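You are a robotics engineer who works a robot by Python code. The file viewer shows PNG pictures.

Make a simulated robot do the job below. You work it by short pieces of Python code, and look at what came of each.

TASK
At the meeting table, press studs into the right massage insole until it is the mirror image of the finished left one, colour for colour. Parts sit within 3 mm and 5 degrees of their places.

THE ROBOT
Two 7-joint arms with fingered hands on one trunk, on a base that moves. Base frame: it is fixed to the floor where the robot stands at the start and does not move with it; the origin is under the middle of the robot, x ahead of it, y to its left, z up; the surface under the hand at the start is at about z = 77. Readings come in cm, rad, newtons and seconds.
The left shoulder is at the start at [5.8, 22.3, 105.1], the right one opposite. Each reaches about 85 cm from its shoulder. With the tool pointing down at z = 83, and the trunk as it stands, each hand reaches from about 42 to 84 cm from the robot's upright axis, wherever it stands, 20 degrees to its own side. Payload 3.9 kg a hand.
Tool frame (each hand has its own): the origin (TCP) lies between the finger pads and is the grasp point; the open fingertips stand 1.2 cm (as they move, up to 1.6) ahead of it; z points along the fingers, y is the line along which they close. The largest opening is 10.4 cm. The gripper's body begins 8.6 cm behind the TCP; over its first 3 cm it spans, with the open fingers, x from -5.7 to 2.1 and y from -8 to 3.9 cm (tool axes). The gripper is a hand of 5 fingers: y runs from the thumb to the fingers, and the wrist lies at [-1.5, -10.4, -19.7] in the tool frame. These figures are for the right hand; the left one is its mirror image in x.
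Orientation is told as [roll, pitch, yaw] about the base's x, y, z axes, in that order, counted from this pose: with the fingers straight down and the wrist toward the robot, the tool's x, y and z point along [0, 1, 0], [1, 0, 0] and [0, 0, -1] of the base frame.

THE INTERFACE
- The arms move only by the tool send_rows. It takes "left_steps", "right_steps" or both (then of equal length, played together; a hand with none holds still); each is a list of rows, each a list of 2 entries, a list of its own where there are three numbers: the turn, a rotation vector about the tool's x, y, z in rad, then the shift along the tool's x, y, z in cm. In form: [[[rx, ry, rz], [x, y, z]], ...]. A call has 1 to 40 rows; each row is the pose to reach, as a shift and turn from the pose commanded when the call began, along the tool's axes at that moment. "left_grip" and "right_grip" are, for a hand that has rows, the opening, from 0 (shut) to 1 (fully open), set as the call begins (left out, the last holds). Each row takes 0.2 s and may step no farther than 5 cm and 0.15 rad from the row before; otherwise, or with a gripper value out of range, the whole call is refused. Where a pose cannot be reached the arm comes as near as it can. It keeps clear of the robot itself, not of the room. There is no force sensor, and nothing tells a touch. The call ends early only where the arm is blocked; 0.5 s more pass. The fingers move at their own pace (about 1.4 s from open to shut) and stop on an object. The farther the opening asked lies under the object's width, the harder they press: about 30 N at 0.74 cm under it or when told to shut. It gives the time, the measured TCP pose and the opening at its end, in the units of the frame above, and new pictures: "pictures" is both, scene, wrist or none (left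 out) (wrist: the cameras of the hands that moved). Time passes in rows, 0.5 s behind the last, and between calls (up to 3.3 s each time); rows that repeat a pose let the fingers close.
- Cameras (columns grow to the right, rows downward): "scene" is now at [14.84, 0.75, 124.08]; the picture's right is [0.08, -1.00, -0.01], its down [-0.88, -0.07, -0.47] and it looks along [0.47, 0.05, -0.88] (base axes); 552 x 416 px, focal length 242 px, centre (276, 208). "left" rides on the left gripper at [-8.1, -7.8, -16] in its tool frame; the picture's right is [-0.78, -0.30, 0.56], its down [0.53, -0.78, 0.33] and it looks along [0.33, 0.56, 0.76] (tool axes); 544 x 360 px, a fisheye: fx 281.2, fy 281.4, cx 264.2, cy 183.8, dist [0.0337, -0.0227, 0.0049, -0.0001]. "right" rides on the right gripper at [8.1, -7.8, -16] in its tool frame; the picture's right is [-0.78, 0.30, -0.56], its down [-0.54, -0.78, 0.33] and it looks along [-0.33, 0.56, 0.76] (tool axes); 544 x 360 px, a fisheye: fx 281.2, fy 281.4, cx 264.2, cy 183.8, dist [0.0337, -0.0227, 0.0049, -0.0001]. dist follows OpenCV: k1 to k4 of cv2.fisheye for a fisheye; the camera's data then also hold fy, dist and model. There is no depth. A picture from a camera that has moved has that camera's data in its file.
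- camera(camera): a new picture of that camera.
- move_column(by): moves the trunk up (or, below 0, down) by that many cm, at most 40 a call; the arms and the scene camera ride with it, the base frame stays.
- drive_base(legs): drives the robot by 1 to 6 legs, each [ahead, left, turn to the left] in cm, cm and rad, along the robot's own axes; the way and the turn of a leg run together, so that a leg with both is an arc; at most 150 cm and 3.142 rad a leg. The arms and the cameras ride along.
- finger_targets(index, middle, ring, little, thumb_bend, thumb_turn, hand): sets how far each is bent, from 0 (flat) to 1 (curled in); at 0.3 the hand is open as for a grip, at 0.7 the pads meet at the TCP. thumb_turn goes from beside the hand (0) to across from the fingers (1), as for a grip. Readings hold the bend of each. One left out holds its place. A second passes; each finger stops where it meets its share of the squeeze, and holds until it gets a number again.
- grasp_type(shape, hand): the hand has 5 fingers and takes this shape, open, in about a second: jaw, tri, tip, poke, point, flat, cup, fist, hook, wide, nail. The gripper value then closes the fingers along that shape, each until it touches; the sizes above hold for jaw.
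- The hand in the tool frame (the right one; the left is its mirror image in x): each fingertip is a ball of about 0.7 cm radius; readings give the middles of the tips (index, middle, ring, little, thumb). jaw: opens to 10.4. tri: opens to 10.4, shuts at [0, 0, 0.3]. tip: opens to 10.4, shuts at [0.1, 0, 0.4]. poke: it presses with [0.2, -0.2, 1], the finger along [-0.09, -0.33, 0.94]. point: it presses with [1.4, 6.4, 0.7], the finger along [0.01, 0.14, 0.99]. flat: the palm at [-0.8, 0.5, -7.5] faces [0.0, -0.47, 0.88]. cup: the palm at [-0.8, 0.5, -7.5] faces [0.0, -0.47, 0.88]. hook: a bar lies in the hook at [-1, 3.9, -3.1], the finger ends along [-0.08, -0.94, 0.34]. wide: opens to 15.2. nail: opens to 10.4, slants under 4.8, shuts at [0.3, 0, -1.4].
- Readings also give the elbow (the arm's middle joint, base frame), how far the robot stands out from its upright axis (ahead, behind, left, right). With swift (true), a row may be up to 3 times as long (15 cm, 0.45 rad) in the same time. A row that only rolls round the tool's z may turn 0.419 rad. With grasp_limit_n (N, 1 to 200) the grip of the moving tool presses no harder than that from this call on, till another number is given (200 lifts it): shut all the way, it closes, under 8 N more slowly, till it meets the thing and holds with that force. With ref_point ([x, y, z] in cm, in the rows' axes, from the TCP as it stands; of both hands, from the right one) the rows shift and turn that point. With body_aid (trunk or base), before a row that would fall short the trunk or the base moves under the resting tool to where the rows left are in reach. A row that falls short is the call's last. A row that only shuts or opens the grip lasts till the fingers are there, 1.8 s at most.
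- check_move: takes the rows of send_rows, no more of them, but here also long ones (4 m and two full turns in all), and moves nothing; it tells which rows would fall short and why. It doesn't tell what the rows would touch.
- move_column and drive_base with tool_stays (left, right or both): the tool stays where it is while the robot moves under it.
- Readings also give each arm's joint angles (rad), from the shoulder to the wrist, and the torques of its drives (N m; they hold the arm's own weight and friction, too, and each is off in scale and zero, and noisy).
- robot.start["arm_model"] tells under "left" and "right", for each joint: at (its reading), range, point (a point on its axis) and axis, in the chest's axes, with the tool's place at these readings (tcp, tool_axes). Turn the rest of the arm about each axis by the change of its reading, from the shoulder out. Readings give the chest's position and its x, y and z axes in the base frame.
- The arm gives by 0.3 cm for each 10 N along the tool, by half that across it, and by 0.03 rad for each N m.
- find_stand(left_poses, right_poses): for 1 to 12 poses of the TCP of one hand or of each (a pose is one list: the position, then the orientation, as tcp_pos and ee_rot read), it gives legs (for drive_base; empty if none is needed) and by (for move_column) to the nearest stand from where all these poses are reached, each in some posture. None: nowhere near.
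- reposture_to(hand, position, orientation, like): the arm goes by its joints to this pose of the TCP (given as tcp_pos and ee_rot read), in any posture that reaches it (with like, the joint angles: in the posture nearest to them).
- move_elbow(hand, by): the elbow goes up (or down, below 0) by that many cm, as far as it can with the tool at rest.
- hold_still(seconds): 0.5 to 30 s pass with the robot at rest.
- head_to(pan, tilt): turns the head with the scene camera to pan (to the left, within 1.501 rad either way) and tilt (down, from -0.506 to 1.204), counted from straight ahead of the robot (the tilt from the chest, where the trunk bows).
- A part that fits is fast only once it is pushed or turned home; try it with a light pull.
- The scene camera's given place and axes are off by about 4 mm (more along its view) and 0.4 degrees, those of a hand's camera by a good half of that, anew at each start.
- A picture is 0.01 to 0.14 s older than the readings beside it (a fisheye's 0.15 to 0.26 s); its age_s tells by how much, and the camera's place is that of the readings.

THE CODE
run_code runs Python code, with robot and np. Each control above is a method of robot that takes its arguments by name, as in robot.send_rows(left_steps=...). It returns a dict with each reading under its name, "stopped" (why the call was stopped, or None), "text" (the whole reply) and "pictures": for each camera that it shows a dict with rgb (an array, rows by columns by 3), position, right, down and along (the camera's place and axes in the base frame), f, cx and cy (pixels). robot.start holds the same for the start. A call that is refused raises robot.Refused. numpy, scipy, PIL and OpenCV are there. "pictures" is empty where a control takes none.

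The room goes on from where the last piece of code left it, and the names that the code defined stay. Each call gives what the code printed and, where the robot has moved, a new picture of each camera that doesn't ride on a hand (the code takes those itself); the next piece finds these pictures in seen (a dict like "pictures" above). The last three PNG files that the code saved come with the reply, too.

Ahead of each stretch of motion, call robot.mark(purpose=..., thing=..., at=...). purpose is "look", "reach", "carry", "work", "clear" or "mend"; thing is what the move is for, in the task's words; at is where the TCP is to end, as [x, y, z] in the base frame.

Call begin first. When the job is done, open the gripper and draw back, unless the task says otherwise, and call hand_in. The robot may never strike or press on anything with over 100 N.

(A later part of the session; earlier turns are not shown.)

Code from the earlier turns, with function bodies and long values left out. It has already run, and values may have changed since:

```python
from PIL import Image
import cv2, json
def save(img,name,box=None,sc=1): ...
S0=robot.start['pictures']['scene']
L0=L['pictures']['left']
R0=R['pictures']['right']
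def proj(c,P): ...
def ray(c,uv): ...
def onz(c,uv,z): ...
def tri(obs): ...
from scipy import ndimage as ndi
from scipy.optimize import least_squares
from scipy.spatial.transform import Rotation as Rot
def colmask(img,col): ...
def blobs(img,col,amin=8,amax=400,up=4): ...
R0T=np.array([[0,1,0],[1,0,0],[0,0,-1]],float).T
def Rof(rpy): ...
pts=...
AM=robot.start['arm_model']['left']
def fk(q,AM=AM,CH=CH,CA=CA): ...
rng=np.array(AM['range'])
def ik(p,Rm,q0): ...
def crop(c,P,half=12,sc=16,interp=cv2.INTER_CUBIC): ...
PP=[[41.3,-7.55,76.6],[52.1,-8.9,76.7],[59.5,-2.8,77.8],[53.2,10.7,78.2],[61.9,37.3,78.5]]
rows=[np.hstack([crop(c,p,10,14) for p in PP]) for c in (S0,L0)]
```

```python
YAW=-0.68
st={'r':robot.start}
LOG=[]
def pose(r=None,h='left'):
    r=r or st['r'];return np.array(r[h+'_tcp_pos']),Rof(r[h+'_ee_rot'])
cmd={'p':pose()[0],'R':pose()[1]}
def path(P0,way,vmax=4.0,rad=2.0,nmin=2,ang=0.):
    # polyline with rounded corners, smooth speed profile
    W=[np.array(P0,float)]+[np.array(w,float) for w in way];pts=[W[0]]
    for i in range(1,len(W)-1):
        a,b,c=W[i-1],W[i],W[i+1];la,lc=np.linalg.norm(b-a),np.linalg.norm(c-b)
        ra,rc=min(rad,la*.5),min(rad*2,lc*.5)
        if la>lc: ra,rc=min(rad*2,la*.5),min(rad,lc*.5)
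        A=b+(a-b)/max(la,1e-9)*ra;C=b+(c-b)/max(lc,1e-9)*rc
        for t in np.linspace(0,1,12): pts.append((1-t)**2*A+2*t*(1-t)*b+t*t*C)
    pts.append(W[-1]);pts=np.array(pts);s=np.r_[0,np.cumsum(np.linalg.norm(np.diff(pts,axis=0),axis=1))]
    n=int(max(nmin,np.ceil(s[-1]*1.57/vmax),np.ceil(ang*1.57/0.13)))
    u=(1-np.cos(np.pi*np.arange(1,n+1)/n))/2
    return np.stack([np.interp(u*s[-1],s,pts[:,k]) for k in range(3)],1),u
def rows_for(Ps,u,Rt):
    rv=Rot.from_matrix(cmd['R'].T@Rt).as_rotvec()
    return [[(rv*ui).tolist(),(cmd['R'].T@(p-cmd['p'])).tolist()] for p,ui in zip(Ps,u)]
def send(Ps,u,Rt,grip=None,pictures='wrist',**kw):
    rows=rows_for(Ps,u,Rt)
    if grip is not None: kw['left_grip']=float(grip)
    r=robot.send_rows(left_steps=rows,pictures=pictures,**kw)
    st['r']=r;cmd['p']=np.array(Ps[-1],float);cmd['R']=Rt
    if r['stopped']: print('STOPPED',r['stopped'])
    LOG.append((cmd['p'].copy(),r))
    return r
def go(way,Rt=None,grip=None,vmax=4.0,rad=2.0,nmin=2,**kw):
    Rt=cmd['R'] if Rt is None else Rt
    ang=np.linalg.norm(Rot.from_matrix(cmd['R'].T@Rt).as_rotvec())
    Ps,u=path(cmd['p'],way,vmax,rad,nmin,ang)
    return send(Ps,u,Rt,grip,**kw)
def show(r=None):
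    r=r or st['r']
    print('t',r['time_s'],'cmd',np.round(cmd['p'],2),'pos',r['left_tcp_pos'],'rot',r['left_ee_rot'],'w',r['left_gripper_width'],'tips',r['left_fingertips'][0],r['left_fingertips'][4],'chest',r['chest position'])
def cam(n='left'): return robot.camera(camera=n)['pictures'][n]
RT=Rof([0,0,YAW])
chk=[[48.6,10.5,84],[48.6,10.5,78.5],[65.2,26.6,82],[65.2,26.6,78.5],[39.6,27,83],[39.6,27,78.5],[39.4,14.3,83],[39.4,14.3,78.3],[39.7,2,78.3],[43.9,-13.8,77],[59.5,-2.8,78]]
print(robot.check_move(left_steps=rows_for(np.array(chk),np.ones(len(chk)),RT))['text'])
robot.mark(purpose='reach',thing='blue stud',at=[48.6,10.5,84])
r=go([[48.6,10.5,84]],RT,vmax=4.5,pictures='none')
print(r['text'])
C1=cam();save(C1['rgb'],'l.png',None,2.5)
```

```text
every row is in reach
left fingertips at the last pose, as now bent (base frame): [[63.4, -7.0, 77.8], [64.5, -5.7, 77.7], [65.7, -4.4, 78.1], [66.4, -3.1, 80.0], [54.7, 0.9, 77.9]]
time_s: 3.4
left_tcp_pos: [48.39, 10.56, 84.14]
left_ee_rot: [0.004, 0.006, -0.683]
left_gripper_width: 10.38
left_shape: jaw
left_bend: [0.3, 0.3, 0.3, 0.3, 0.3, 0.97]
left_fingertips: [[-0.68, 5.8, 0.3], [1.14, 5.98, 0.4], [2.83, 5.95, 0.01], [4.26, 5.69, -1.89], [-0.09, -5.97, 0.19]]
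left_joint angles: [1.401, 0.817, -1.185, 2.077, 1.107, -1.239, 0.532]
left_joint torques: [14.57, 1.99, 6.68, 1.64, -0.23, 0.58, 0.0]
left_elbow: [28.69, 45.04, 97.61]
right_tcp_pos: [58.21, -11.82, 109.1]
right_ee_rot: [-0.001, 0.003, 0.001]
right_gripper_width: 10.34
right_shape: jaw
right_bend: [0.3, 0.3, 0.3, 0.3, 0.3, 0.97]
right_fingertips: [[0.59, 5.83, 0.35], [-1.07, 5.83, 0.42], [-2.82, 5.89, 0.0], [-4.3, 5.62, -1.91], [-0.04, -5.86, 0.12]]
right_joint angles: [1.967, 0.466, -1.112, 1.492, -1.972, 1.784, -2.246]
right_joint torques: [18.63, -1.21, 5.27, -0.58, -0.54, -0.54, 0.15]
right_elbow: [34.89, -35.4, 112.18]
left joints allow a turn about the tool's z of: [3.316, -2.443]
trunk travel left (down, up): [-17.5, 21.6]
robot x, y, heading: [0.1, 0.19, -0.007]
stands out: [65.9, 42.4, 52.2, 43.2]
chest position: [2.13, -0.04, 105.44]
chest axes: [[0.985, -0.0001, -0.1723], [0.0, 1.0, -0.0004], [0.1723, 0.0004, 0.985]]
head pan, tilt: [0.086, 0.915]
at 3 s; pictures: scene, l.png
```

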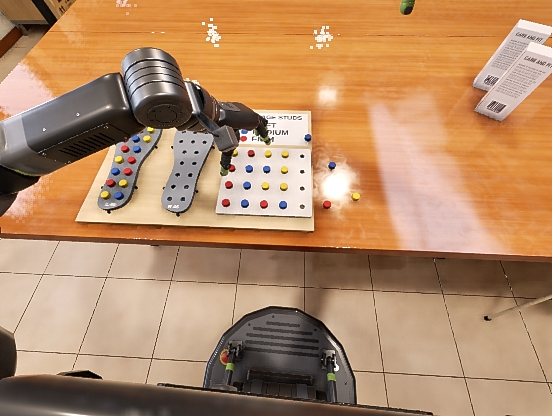

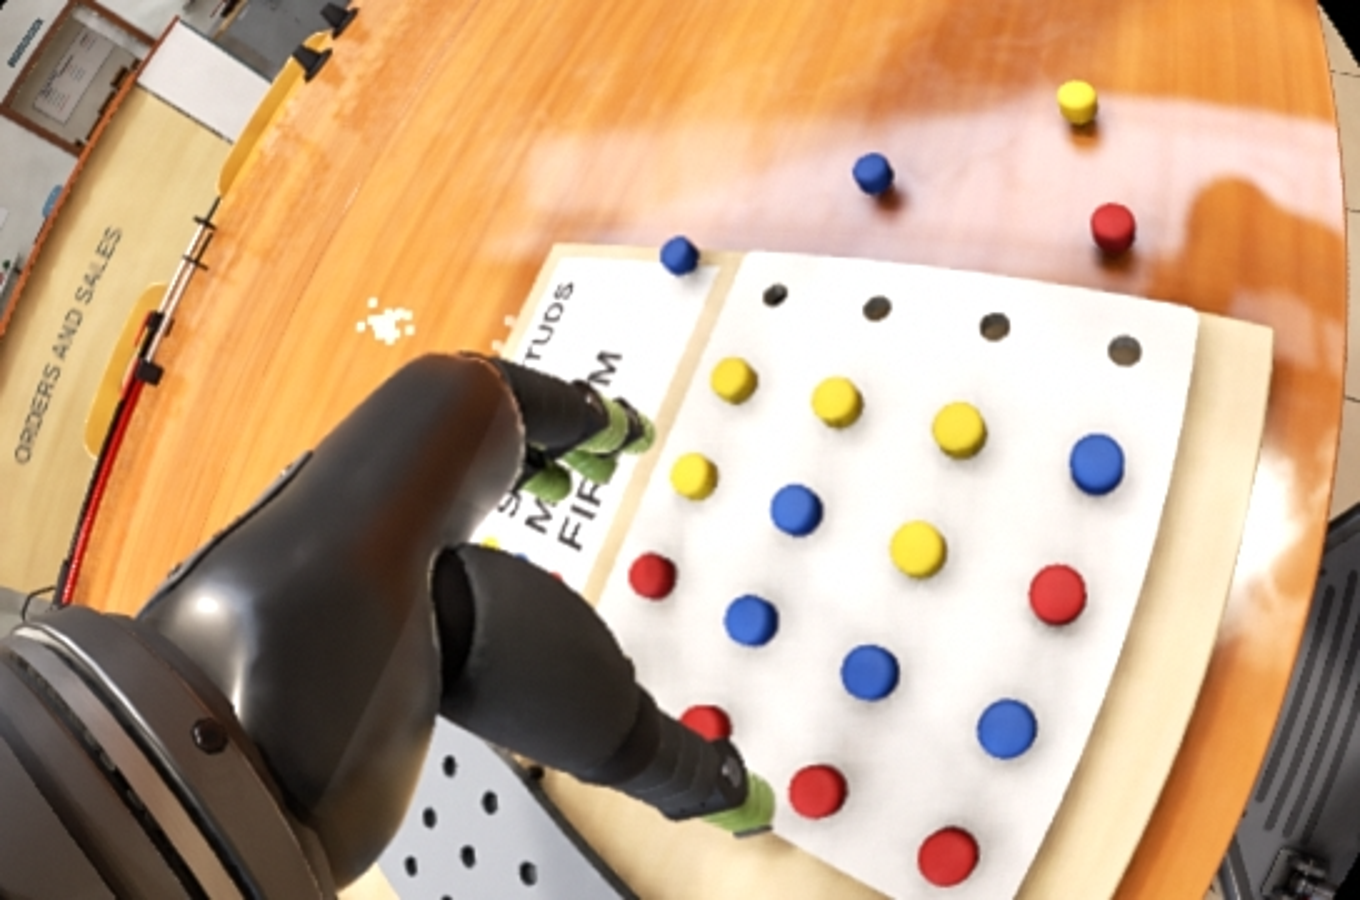

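```python
PP=[[41.3,-7.55,76.6],[43.9,-13.8,76.7],[52.1,-8.9,76.7],[59.5,-2.8,77.8]]
PQ=[[53.2,10.7,78.2],[53.4,2.5,78.2],[48.6,10.5,78.2],[49.3,-1.84,77.5]]
Image.fromarray(np.vstack([np.hstack([crop(C1,p,16,11) for p in Q]) for Q in (PP,PQ)])).save('a.png')
print({k:v for k,v in C1.items() if k!='rgb'})
```

```text
{'position': array([ 37.62,   9.15, 100.25]), 'right': array([-0.7201, -0.412 , -0.5583]), 'down': array([-0.2651,  0.9069, -0.3273]), 'along': array([ 0.6412, -0.0876, -0.7624]), 'f': 281.2, 'cx': 264.2, 'cy': 183.8, 'fy': 281.4, 'dist': array([ 0.0337, -0.0227,  0.0049, -0.0001]), 'model': 'fisheye', 'age_s': 0.251}
at 3 s; pictures: a.png
```

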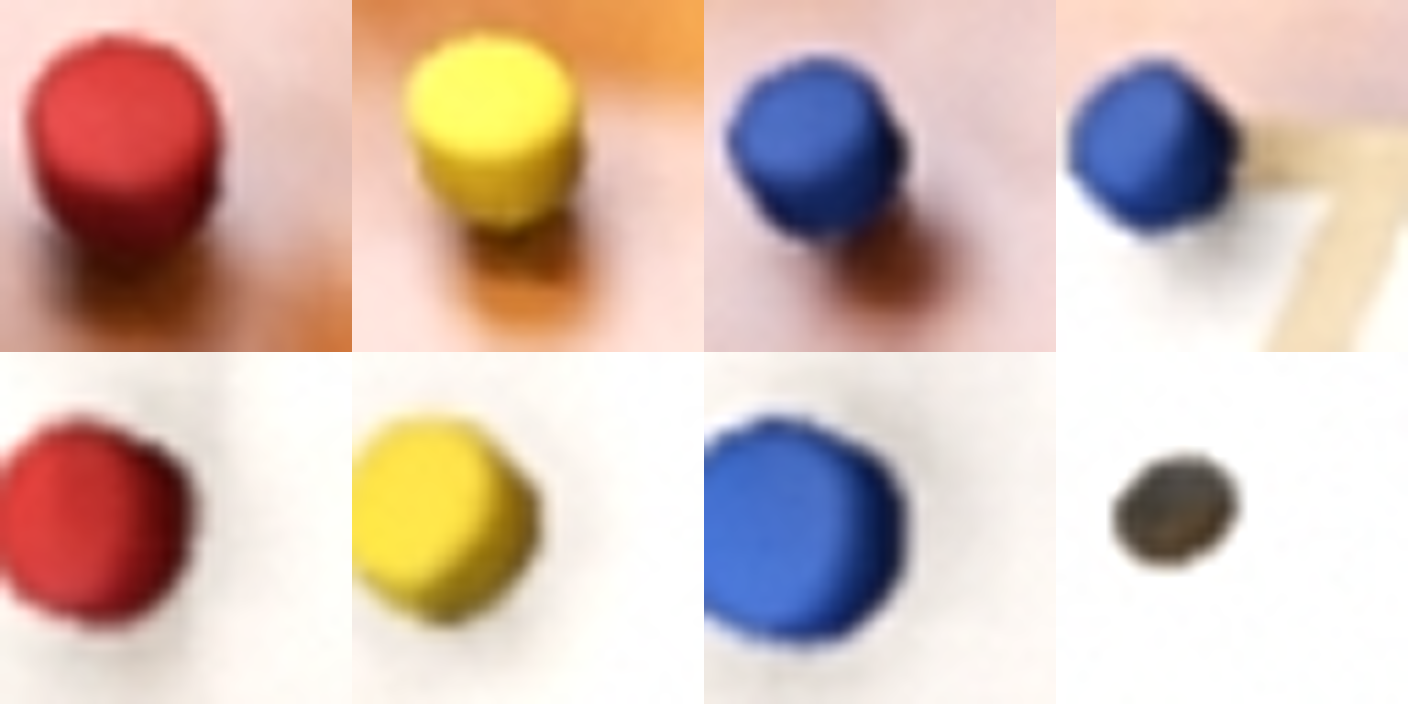

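```python
C1=cam()
print(np.round(C1['position'],2),C1['along'])
def samp(img,uv):
    return np.stack([ndi.map_coordinates(img[...,k].astype(float),[uv[...,1]-.5,uv[...,0]-.5],order=1,mode='nearest') for k in range(3)],-1)
def contour(img,c0,rmin,rmax,n=36,w=1.6,iters=2):
    c0=np.array(c0,float);a=np.arange(n)*2*np.pi/n;d=np.stack([np.cos(a),np.sin(a)],1)
    rr=np.arange(max(rmin-w,0),rmax+w,0.1)
    for it in range(iters):
        col=samp(img,c0+d[:,None,:]*rr[None,:,None])
        k=5;g=np.linalg.norm(col[:,2*k:]-col[:,:-2*k],axis=2);rm=rr[k:-k]
        g[:,(rm<rmin)|(rm>rmax)]=0
        i0=g.argmax(1)+k;out=[];wt=[];m=int(w*10)
        for j in range(n):
            lo,hi=max(i0[j]-m,0),min(i0[j]+m,len(rr)-1);ci,co=col[j,lo],col[j,hi];dd=co-ci
            al=np.clip((col[j,lo:hi+1]-ci)@dd/max(dd@dd,1),0,1)
            out.append(rr[lo]+np.trapezoid(1-al,dx=.1) if hasattr(np,'trapezoid') else rr[lo]+np.trapz(1-al,dx=.1));wt.append(np.linalg.norm(dd))
        out=np.array(out);pts=c0+d*out[:,None]
        c0=c0+2*np.mean(d*np.clip(out-np.median(out),-2,2)[:,None],0)
    return pts,np.array(wt)
def sdf_cyl(Q,r,h,f):  # Q rel. to centre of head's top
    a=np.hypot(Q[...,0],Q[...,1])-(r-f);b=np.abs(Q[...,2]+h/2)-(h/2-f)
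    return np.hypot(np.maximum(a,0),np.maximum(b,0))+np.minimum(np.maximum(a,b),0)-f
def sil_res(o,d,P,r,h,f,Rs=None):
    t0=d@(P-np.array([0,0,h/2])-o);ts=t0[:,None]+np.linspace(-1,1,41)[None]
    Q=o+d[:,None,:]*ts[...,None]-P
    if Rs is not None: Q=Q@Rs
    return sdf_cyl(Q,r,h,f).min(1)
def adj(c,e):
    # e: shift (cm) and turn (rad) in the camera's own axes
    M=np.array([c['right'],c['down'],c['along']]).T
    U,_,Vt=np.linalg.svd(M);M=U@Vt
    M2=M@Rot.from_rotvec(e[3:6]).as_matrix();o=dict(c);o['position']=c['position']+M@e[:3]
    o['right'],o['down'],o['along']=M2.T;return o
TRAYC=['YRYY','RBBY','RBYY','RBRB']
def tray0(i,j): return np.array([53.1-4.6*i+0.14*j,14.8-4.1*j-0.16*i])
studs={}
for i in range(4):
    for j in range(4): studs['t%d%d'%(i,j)]=(TRAYC[i][j],np.r_[tray0(i,j),78.55])
studs['l0']=('B',np.array([59.5,-2.8,78.2]));studs['l1']=('B',np.array([52.1,-8.9,77.1]));studs['l2']=('R',np.array([41.3,-7.55,77.1]));studs['l3']=('Y',np.array([43.9,-13.8,77.1]))
HC='B BRY YYB YBR BR RY RB YR BY'.replace(' ','')
H0=np.array([(65.17,26.6),(62.35,29.26),(62.45,26.27),(62.49,23.24),(59.26,28.99),(59.37,26.05),(59.5,23.1),(56.15,28.89),(56.3,25.92),(56.36,22.97),(52.79,27.17),(52.93,24.18),(49.46,26.86),(49.54,23.89),(46.06,26.99),(46.2,24.05),(42.82,27.1),(42.94,24.14),(39.58,26.96),(39.7,24.04)])
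obsS=[];obsH=[]
vis={}
for nm,c in (('S',S0),('L',L0),('R',R0),('C',C1)):
    im=cv2.resize(c['rgb'],None,fx=3,fy=3,interpolation=cv2.INTER_CUBIC)
    B={k:blobs(c['rgb'],k,amin=4 if k=='K' else 15,amax=700) for k in 'RBYK'}
    for k,(col,P) in studs.items():
        uv=proj(c,P-[0,0,.4])[0];b=B[col];d=np.linalg.norm(b[:,:2]-uv,axis=1);j=d.argmin()
        rp=np.linalg.norm(proj(c,P+0.8*c['right'])[0]-proj(c,P)[0])
        if d[j]>max(3,rp*1.1) or b[j,2]<0.35*np.pi*rp**2 or b[j,0]<rp+3: continue
        if nm=='C' and k=='t10': continue
        if nm=='R' and k=='l3': continue
        p,w=contour(c['rgb'],b[j,:2],rp*.7,rp*1.5);obsS.append((nm,k,p,w))
        for q in p: cv2.circle(im,(int(q[0]*3),int(q[1]*3)),1,(0,255,0),-1)
    HH={('h',i):np.r_[H0[i],77.75] for i in range(20)};HH.update({('t',i):np.r_[tray0(i,4),77.5] for i in range(4)})
    for k,P in HH.items():
        if nm=='C' and k[0]=='h': continue
        uv=proj(c,P)[0]
        if not(6<uv[0]<538 and 6<uv[1]<354): continue
        rp=np.linalg.norm(proj(c,P+0.5*c['right'])[0]-uv)
        g=cv2.GaussianBlur(c['rgb'].astype(float).mean(2),(0,0),1.2);m=int(rp*2);u,v=int(uv[0]),int(uv[1])
        sub=g[v-m:v+m+1,u-m:u+m+1];iy,ix=np.unravel_index(sub.argmin(),sub.shape)
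        p,w=contour(c['rgb'],[u-m+ix+.5,v-m+iy+.5],rp*.4,rp*1.6,n=16,iters=3);obsH.append((nm,k,p,w))
        for q in p: cv2.circle(im,(int(q[0]*3),int(q[1]*3)),1,(255,0,255),-1)
    vis[nm]=im
Image.fromarray(vis['C'][50:1080,700:1500]).save('a.png');Image.fromarray(vis['L'][250:900,850:1632]).save('l.png');Image.fromarray(vis['S'][300:700,450:1120]).save('r.png')
print(len(obsS),len(obsH))
```

```text
[ 37.62   9.15 100.25] [ 0.6412 -0.0876 -0.7624]
70 56
at 3 s; pictures: a.png, l.png, r.png
```

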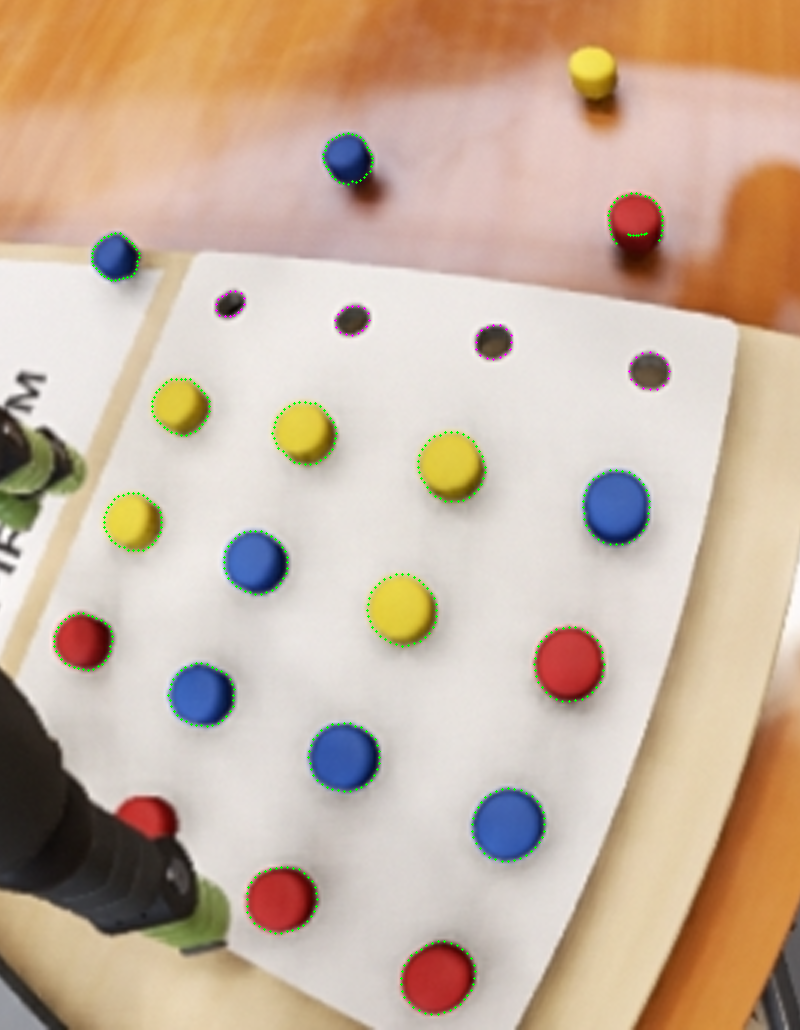

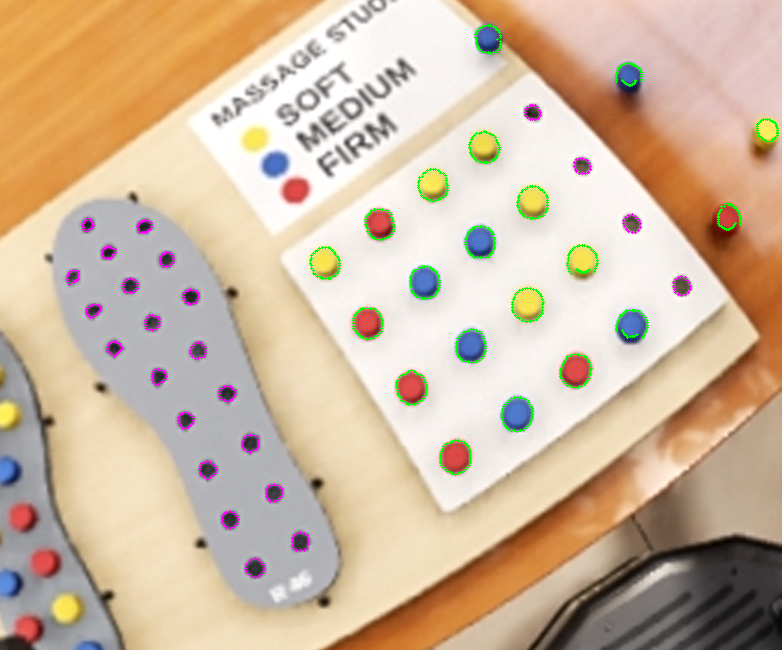

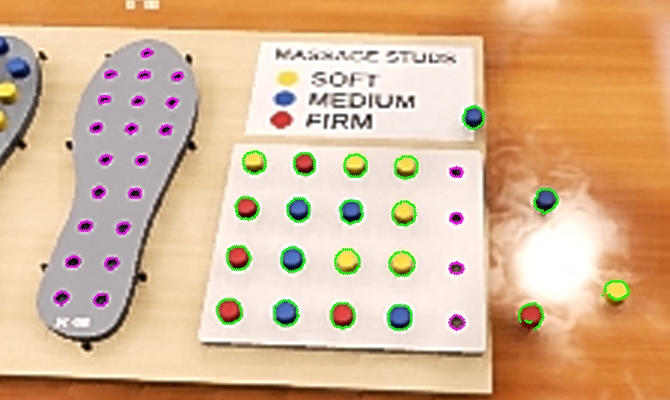

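```python
cams0={'S':S0,'L':L0,'R':R0,'C':C1}
sk=list(studs);hk=[('h',i) for i in range(20)]+[('t',i) for i in range(4)]
def unpack(x):
    d={};i=0
    for k,n in (('eS',6),('eL',6),('eR',6),('nL',6),('nC',6),('shape',3),('z',5),('rh',2),('bias',8),('sxy',40),('hxy',48)):
        d[k]=x[i:i+n];i+=n
    return d
x0=np.r_[np.zeros(30),[.8,.8,.15],[78.55,78.2,77.1,77.75,77.5],[.45,.5],np.zeros(8),np.ravel([studs[k][1][:2] for k in sk]),np.ravel(H0),np.ravel([tray0(i,4) for i in range(4)])]
def cams_of(d): return {'S':adj(S0,d['eS']),'L':adj(L0,d['eL']+d['nL']),'R':adj(R0,d['eR']),'C':adj(C1,d['eL']+d['nC'])}
def locrays(c,p):
    c2=dict(c);c2['right'],c2['down'],c2['along']=np.eye(3);return ray(c2,p)
oS=[(nm,k,locrays(cams0[nm],p)) for nm,k,p,w in obsS];oH=[(nm,k,locrays(cams0[nm],p)) for nm,k,p,w in obsH]
def Mof(c): return np.array([c['right'],c['down'],c['along']])
def res(x,split=False):
    d=unpack(x);cs=cams_of(d);out=[]
    for nm,k,dl in oS:
        c=cs[nm];i=sk.index(k);P=np.r_[d['sxy'][2*i:2*i+2],d['z'][0 if k[0]=='t' else 1 if k=='l0' else 2]]
        e=sil_res(c['position'],dl@Mof(c),P,*d['shape'])*c['f']/np.linalg.norm(P-c['position'])-d['bias']['SLRC'.index(nm)]
        out.append(e/0.4*(0.5 if nm=='S' else 1))
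    for nm,k,dl in oH:
        c=cs[nm];i=hk.index(k);P=np.r_[d['hxy'][2*i:2*i+2],d['z'][3 if k[0]=='h' else 4]];dd=dl@Mof(c)
        Q=c['position']+dd*((P[2]-c['position'][2])/dd[:,2])[:,None]
        e=(np.linalg.norm(Q-P,axis=1)-d['rh'][0 if k[0]=='h' else 1])*c['f']/np.linalg.norm(P-c['position'])-d['bias'][4+'SLRC'.index(nm)]
        out.append(e/0.4*(0.6 if nm=='S' else 1))
    if split: return out
    sg=np.array([.3]*3+[.005]*3)
    pri=np.r_[d['eS']/sg,d['eL']/(sg*.6),d['eR']/(sg*.6),d['nL']/np.array([.05]*3+[.002]*3),d['nC']/np.array([.05]*3+[.002]*3),d['bias']/.2,(d['shape'][2]-.15)/.05]
    e=np.concatenate(out);e=np.sign(e)*np.sqrt(np.log1p(e**2))
    return np.r_[e*.5,pri]
sol=least_squares(res,x0,x_scale=np.r_[np.tile([.1]*3+[.002]*3,5),np.ones(len(x0)-30)*.1],max_nfev=25)
D=unpack(sol.x)
np.set_printoptions(suppress=True,linewidth=170)
for k in ('eS','eL','eR','nL','nC','shape','z','rh','bias'): print(k,np.round(D[k],4))
print(np.round(D['sxy'].reshape(-1,2),2).tolist());print(np.round(D['hxy'].reshape(-1,2),2).tolist())
o=res(sol.x,True)
for nm in 'SLRC': print(nm,np.median(np.abs(np.concatenate([e for e,(n,_,_) in zip(o,oS+oH) if n==nm])))*.4)
```

```text
eS [-0.1707 -0.4431  0.471   0.0045  0.001  -0.0002]
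eL [ 0.2277 -0.2511 -0.0629  0.0017  0.0011 -0.0019]
eR [-0.1036 -0.0593 -0.1411 -0.0001 -0.0022  0.0009]
nL [-0.0189 -0.0119 -0.0135  0.0012 -0.0008 -0.0005]
nC [ 0.0371 -0.0071  0.0097 -0.0004  0.0013 -0.0003]
shape [ 0.8417  0.6874 -0.0039]
z [79.7218 79.5238 78.3217 79.184  79.0309]
rh [0.4857 0.5276]
bias [-0.0731 -0.0856 -0.0512 -0.0093 -0.1673 -0.0607 -0.041   0.0531]
[[52.8, 14.51], [52.95, 10.52], [53.09, 6.53], [53.22, 2.55], [48.31, 14.34], [48.46, 10.36], [48.6, 6.38], [48.74, 2.39], [43.83, 14.19], [43.97, 10.21], [44.11, 6.23], [44.26, 2.23], [39.34, 14.04], [39.48, 10.06], [39.62, 6.08], [39.77, 2.08], [59.08, -2.62], [51.93, -8.58], [41.39, -7.29], [43.93, -13.41]]
[[64.55, 26.03], [61.77, 28.53], [61.83, 25.65], [61.94, 22.74], [58.79, 28.31], [58.84, 25.43], [58.97, 22.57], [55.68, 28.17], [55.77, 25.28], [55.85, 22.41], [52.46, 26.47], [52.57, 23.6], [49.18, 26.19], [49.28, 23.31], [45.9, 26.32], [45.98, 23.44], [42.7, 26.4], [42.8, 23.52], [39.62, 26.29], [39.7, 23.43], [53.36, -1.43], [48.87, -1.59], [44.39, -1.75], [39.9, -1.91]]
S 0.04990880511975887
L 0.09122250954578957
R 0.10963644616592326
C 0.10351661106806082
at 3 s; pictures: none, as the robot has not moved
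```

```python
eL=D['eL'].copy()
SP={k:np.r_[D['sxy'][2*i:2*i+2],D['z'][0 if k[0]=='t' else 1 if k=='l0' else 2]] for i,k in enumerate(sk)}
HP=np.c_[D['hxy'].reshape(-1,2)[:20],np.full(20,D['z'][3])]
robot.mark(purpose='reach',thing='blue stud',at=[48.5,10.4,79.3])
r=robot.grasp_type(shape='nail',hand='left');st['r']=r
print(r['left_fingertips'],r['left_bend'],r['left_gripper_width'])
r=go([[48.6,10.3,82.0]],grip=0.26,nmin=5,pictures='none')
show();print(r['left_fingertips'],r['left_bend'])
C2=cam();save(C2['rgb'],'l.png',None,2.5);save(C2['rgb'],'a.png',(200,150,380,320),6)
```

```text
[[0.04, 5.86, 0.24], [0.84, -0.39, -4.5], [2.44, -0.69, -5.34], [3.59, -0.89, -5.59], [-0.09, -5.97, 0.19]] [0.31, 0.92, 0.94, 0.92, 0.33, 0.97] 9.76
t 5.9 cmd [48.6 10.3 82. ] pos [48.41, 10.1, 82.02] rot [0.004, 0.006, -0.683] w 3.02 tips [-0.25, 1.93, -1.4] [-0.15, -2.4, -1.55] chest [2.13, -0.04, 105.44]
[[-0.25, 1.93, -1.4], [0.88, -0.41, -4.67], [2.45, -0.72, -5.48], [3.62, -0.79, -6.21], [-0.15, -2.4, -1.55]] [0.71, 0.93, 0.95, 0.96, 0.46, 1.0]
at 6 s; pictures: scene, l.png, a.png
```

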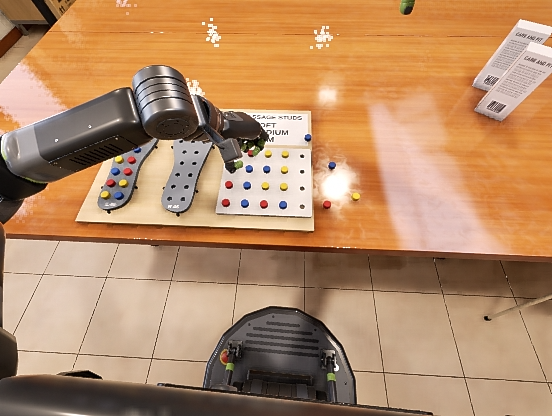

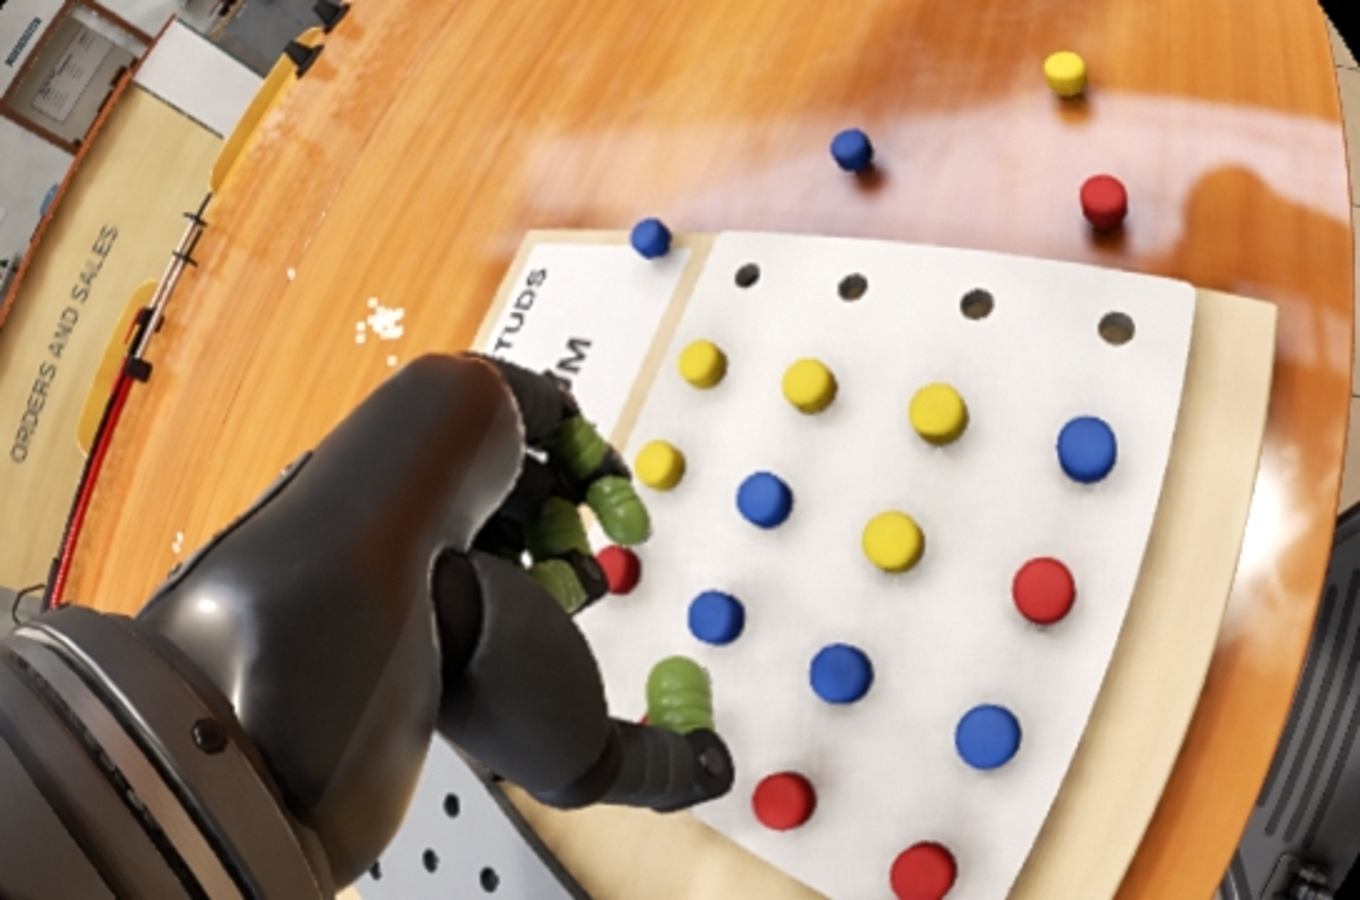

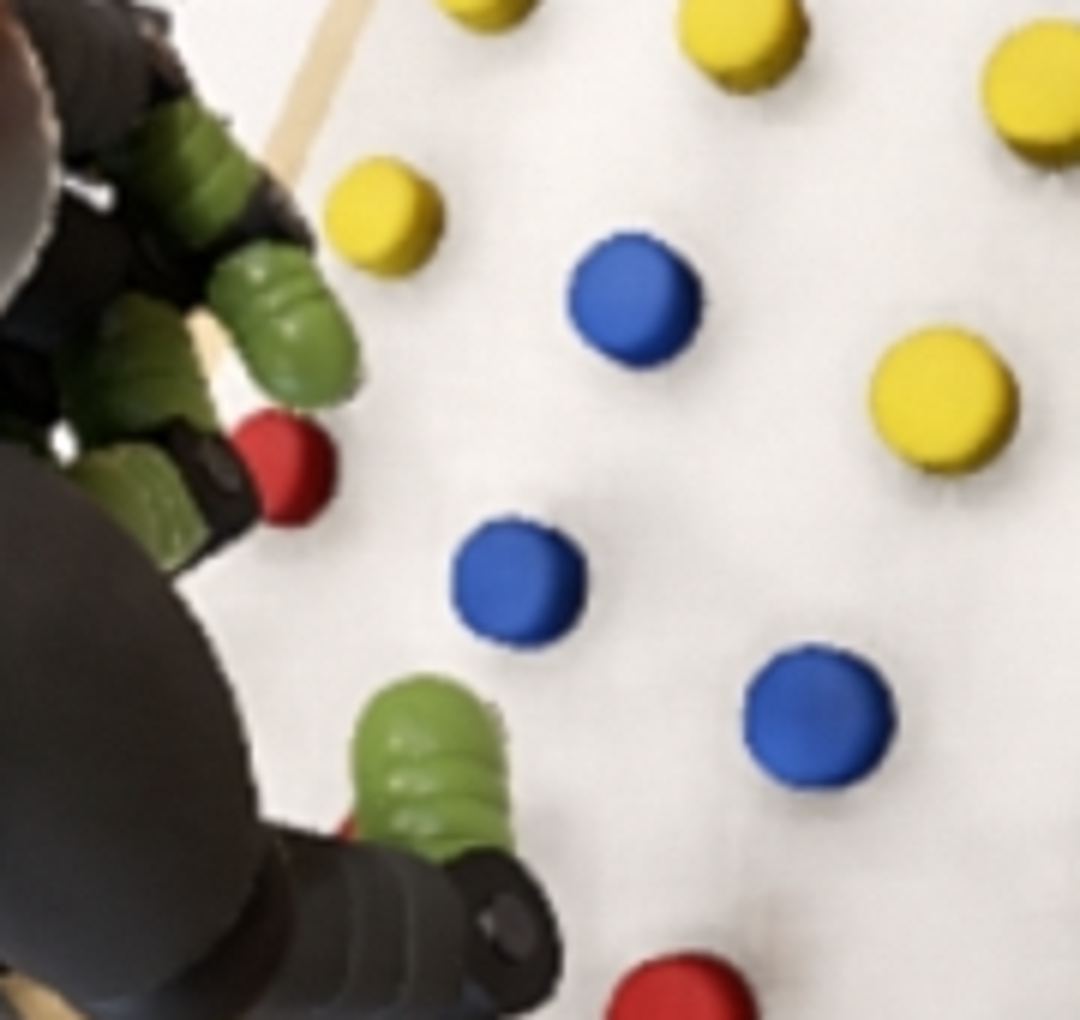

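```python
def tips(r=None):
    r=r or st['r'];p,Rm=pose(r);T=np.array(r['left_fingertips']);return p+Rm@T[0],p+Rm@T[4]
def overlay(c,box,sc,pts=(),circ=(),name=None):
    im=cv2.resize(np.ascontiguousarray(c['rgb'][box[1]:box[3],box[0]:box[2]]),None,fx=sc,fy=sc,interpolation=cv2.INTER_CUBIC)
    for P,col in pts:
        for uv in proj(c,P): cv2.circle(im,(int((uv[0]-box[0])*sc),int((uv[1]-box[1])*sc)),1 if np.ndim(P)>1 else 3,col,-1)
    if name: Image.fromarray(im).save(name)
    return im
def ring(P,r,n=40,ax=None):
    a=np.arange(n)*2*np.pi/n
    if ax is None: e1,e2=np.eye(3)[:2]
    else:
        ax=ax/np.linalg.norm(ax);e1=np.cross(ax,[0.3,1,0]);e1/=np.linalg.norm(e1);e2=np.cross(ax,e1)
    return P+r*(np.cos(a)[:,None]*e1+np.sin(a)[:,None]*e2)
c=adj(C2,eL);ti,th=tips()
ov=[(ti,(255,0,0)),(th,(255,0,0)),(ring(ti,.7,ax=ti-c['position']),(255,0,0)),(ring(th,.7,ax=th-c['position']),(255,0,0))]
for k in ('t11','t12','t21','t02'): ov+=[(ring(SP[k],.84),(0,255,0)),(ring(SP[k]-[0,0,.69],.84),(0,255,255))]
overlay(c,(225,170,325,310),9,ov,name='a.png')
save(C2['rgb'],'l.png',(225,170,325,310),9)
Rc=cam('right');save(Rc['rgb'],'r.png',None,2)
```

```text
at 6 s; pictures: a.png, l.png, r.png
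```

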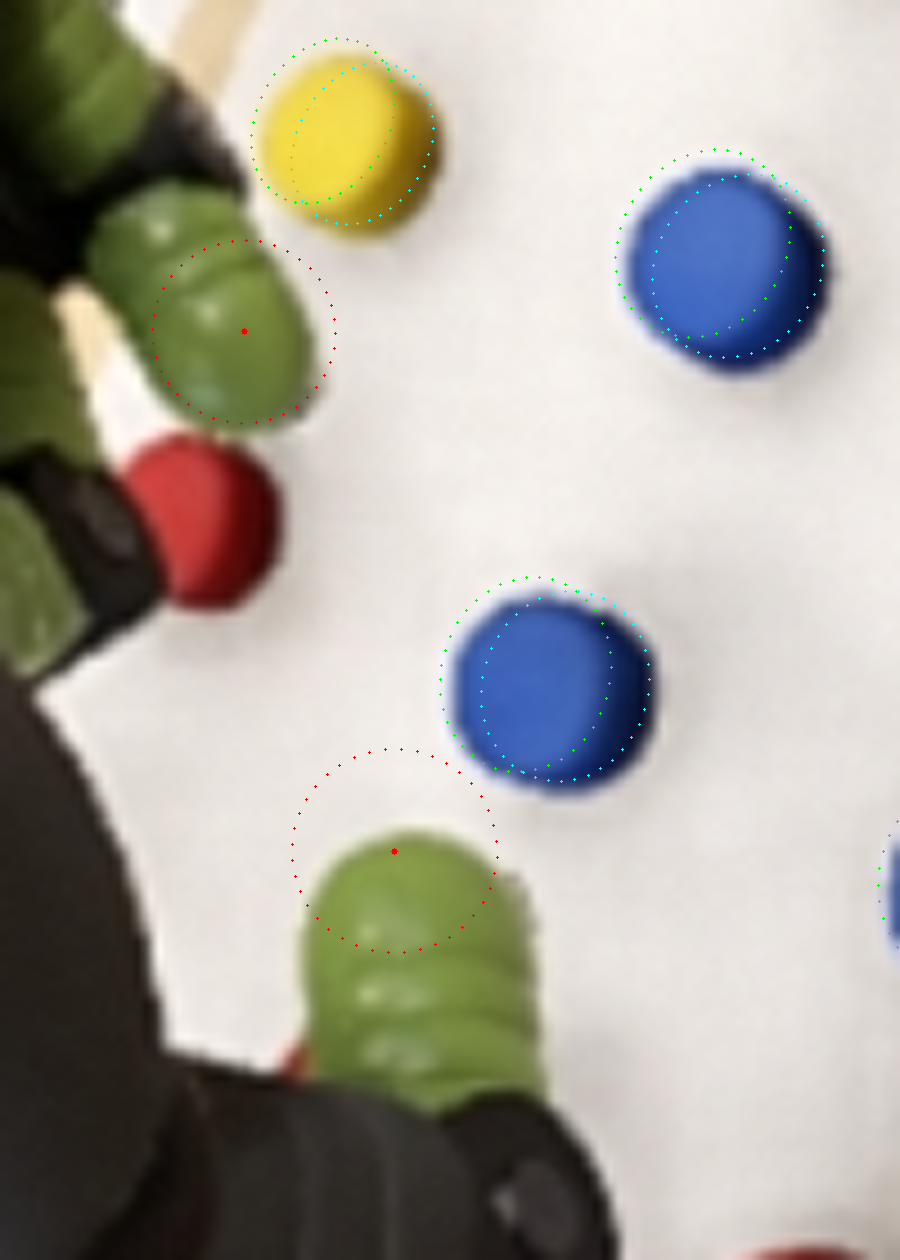

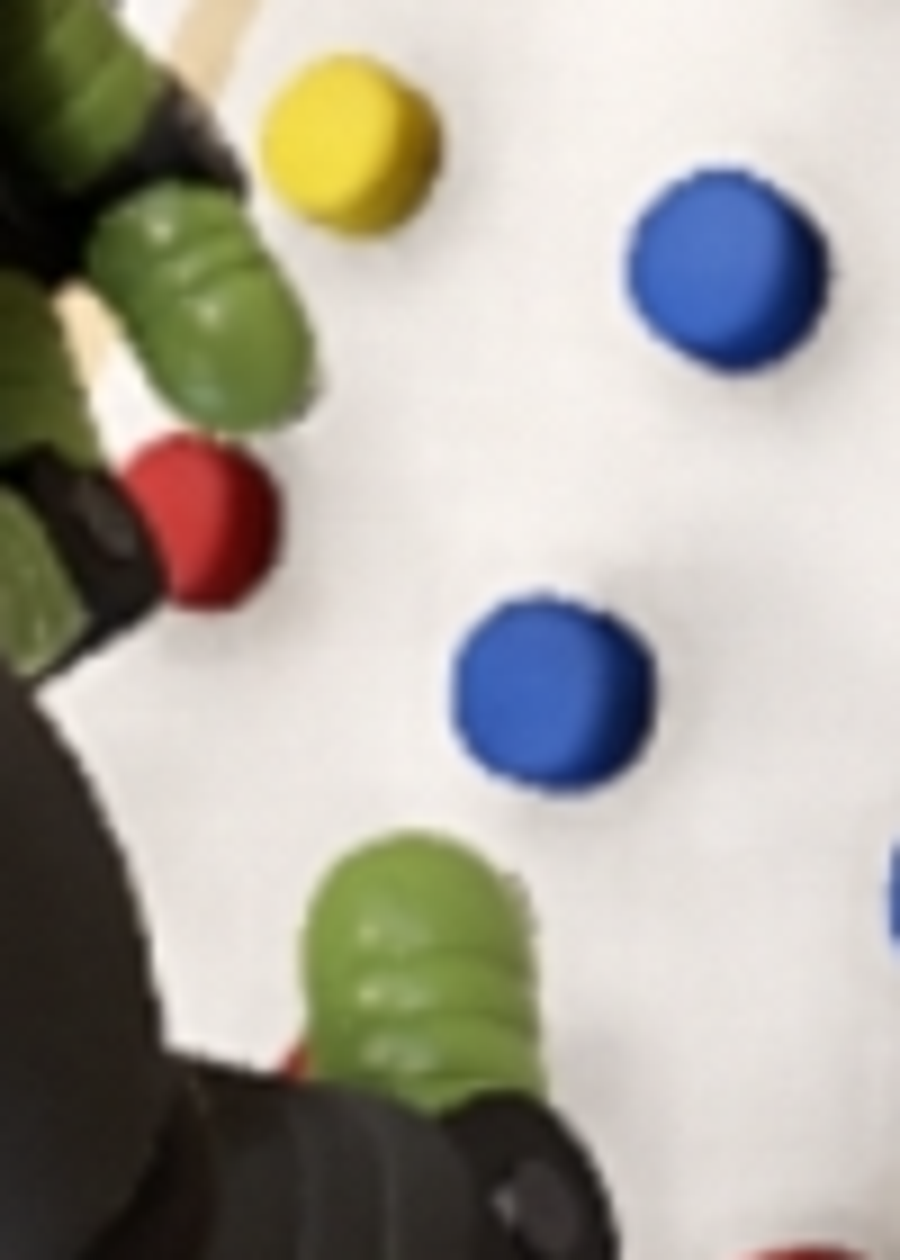

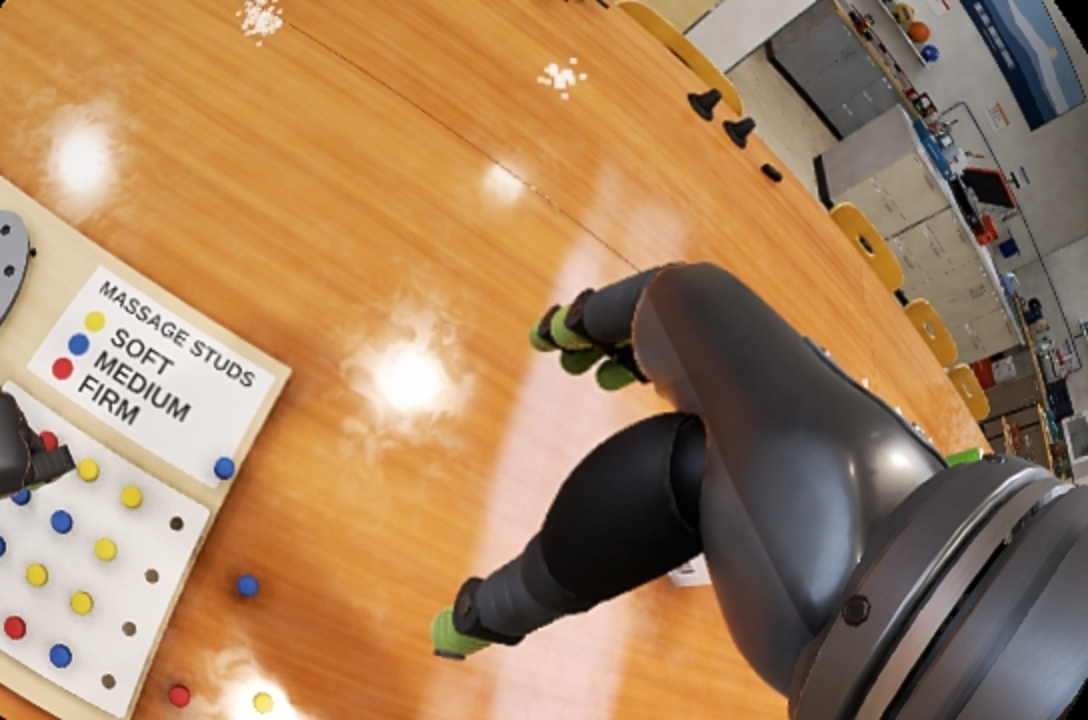

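```python
C2=cam();print(C2['position'],C2['age_s'])
c=adj(C2,eL);ti,th=tips()
ov=[(ti,(255,0,0)),(th,(255,0,0)),(ring(ti,.7,ax=ti-c['position']),(255,0,0)),(ring(th,.7,ax=th-c['position']),(255,0,0))]
for k in ('t11','t12','t21','t02'): ov+=[(ring(SP[k],.84),(0,255,0)),(ring(SP[k]-[0,0,.69],.84),(0,255,255))]
overlay(c,(225,170,325,310),9,ov,name='a.png')
print(robot.check_move(left_steps=[[[0,0,0],[0,0,0]]])['text'])
print(ti,th)
```

```text
[37.36  8.92 98.21] 0.231
every row is in reach
left fingertips at the last pose, as now bent (base frame): [[49.7, 8.9, 83.5], [48.6, 11.2, 86.8], [49.4, 12.6, 87.7], [50.0, 13.5, 88.3], [46.4, 11.6, 83.6]]
[49.75223819  8.67839417 83.40738369] [46.45702501 11.48763991 83.58375963]
at 6 s; pictures: scene, a.png
```

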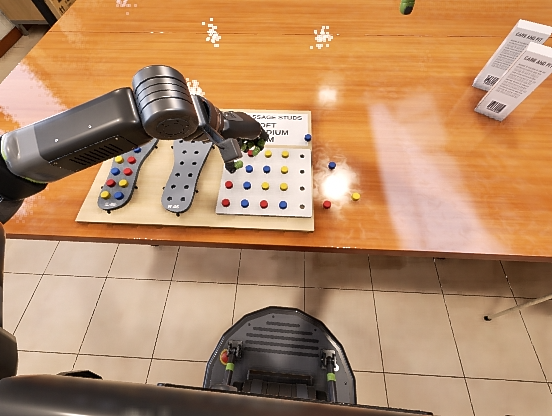

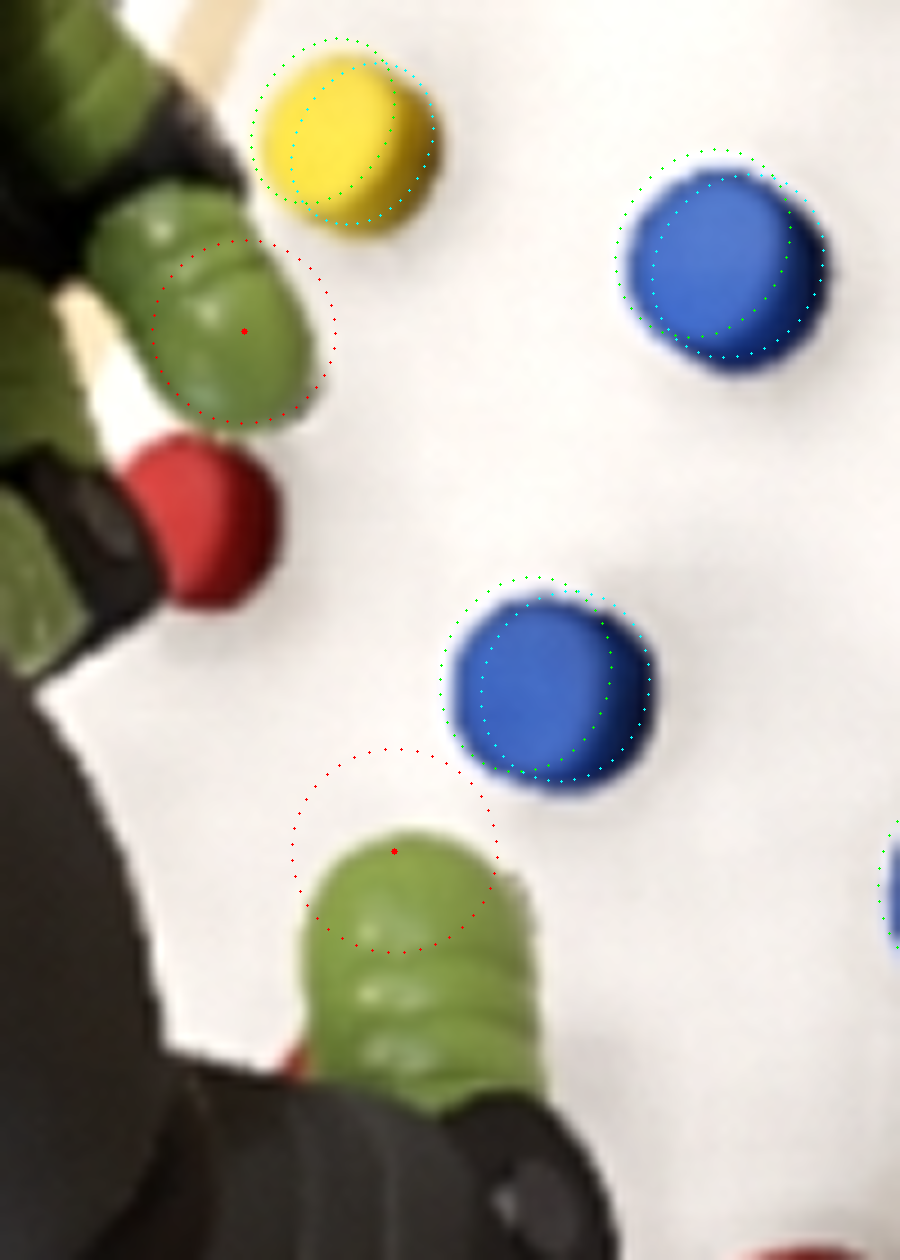

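```python
def tipov(c,r,h='left'):
    p,Rm=pose(r,h);ov=[]
    for t in np.array(r[h+'_fingertips']):
        P=p+Rm@t;ov+=[(P,(255,0,0)),(ring(P,.7,ax=P-c['position']),(255,0,0))]
    return ov
c=adj(C1,eL);a=overlay(c,(190,140,330,345),5,tipov(c,LOG[0][1]))
c=adj(R0,D['eR']);b=overlay(c,(205,140,345,345),5,tipov(c,robot.start,'right'))
Image.fromarray(np.hstack([a,b])).save('a.png')
```

```text
at 6 s; pictures: a.png
```

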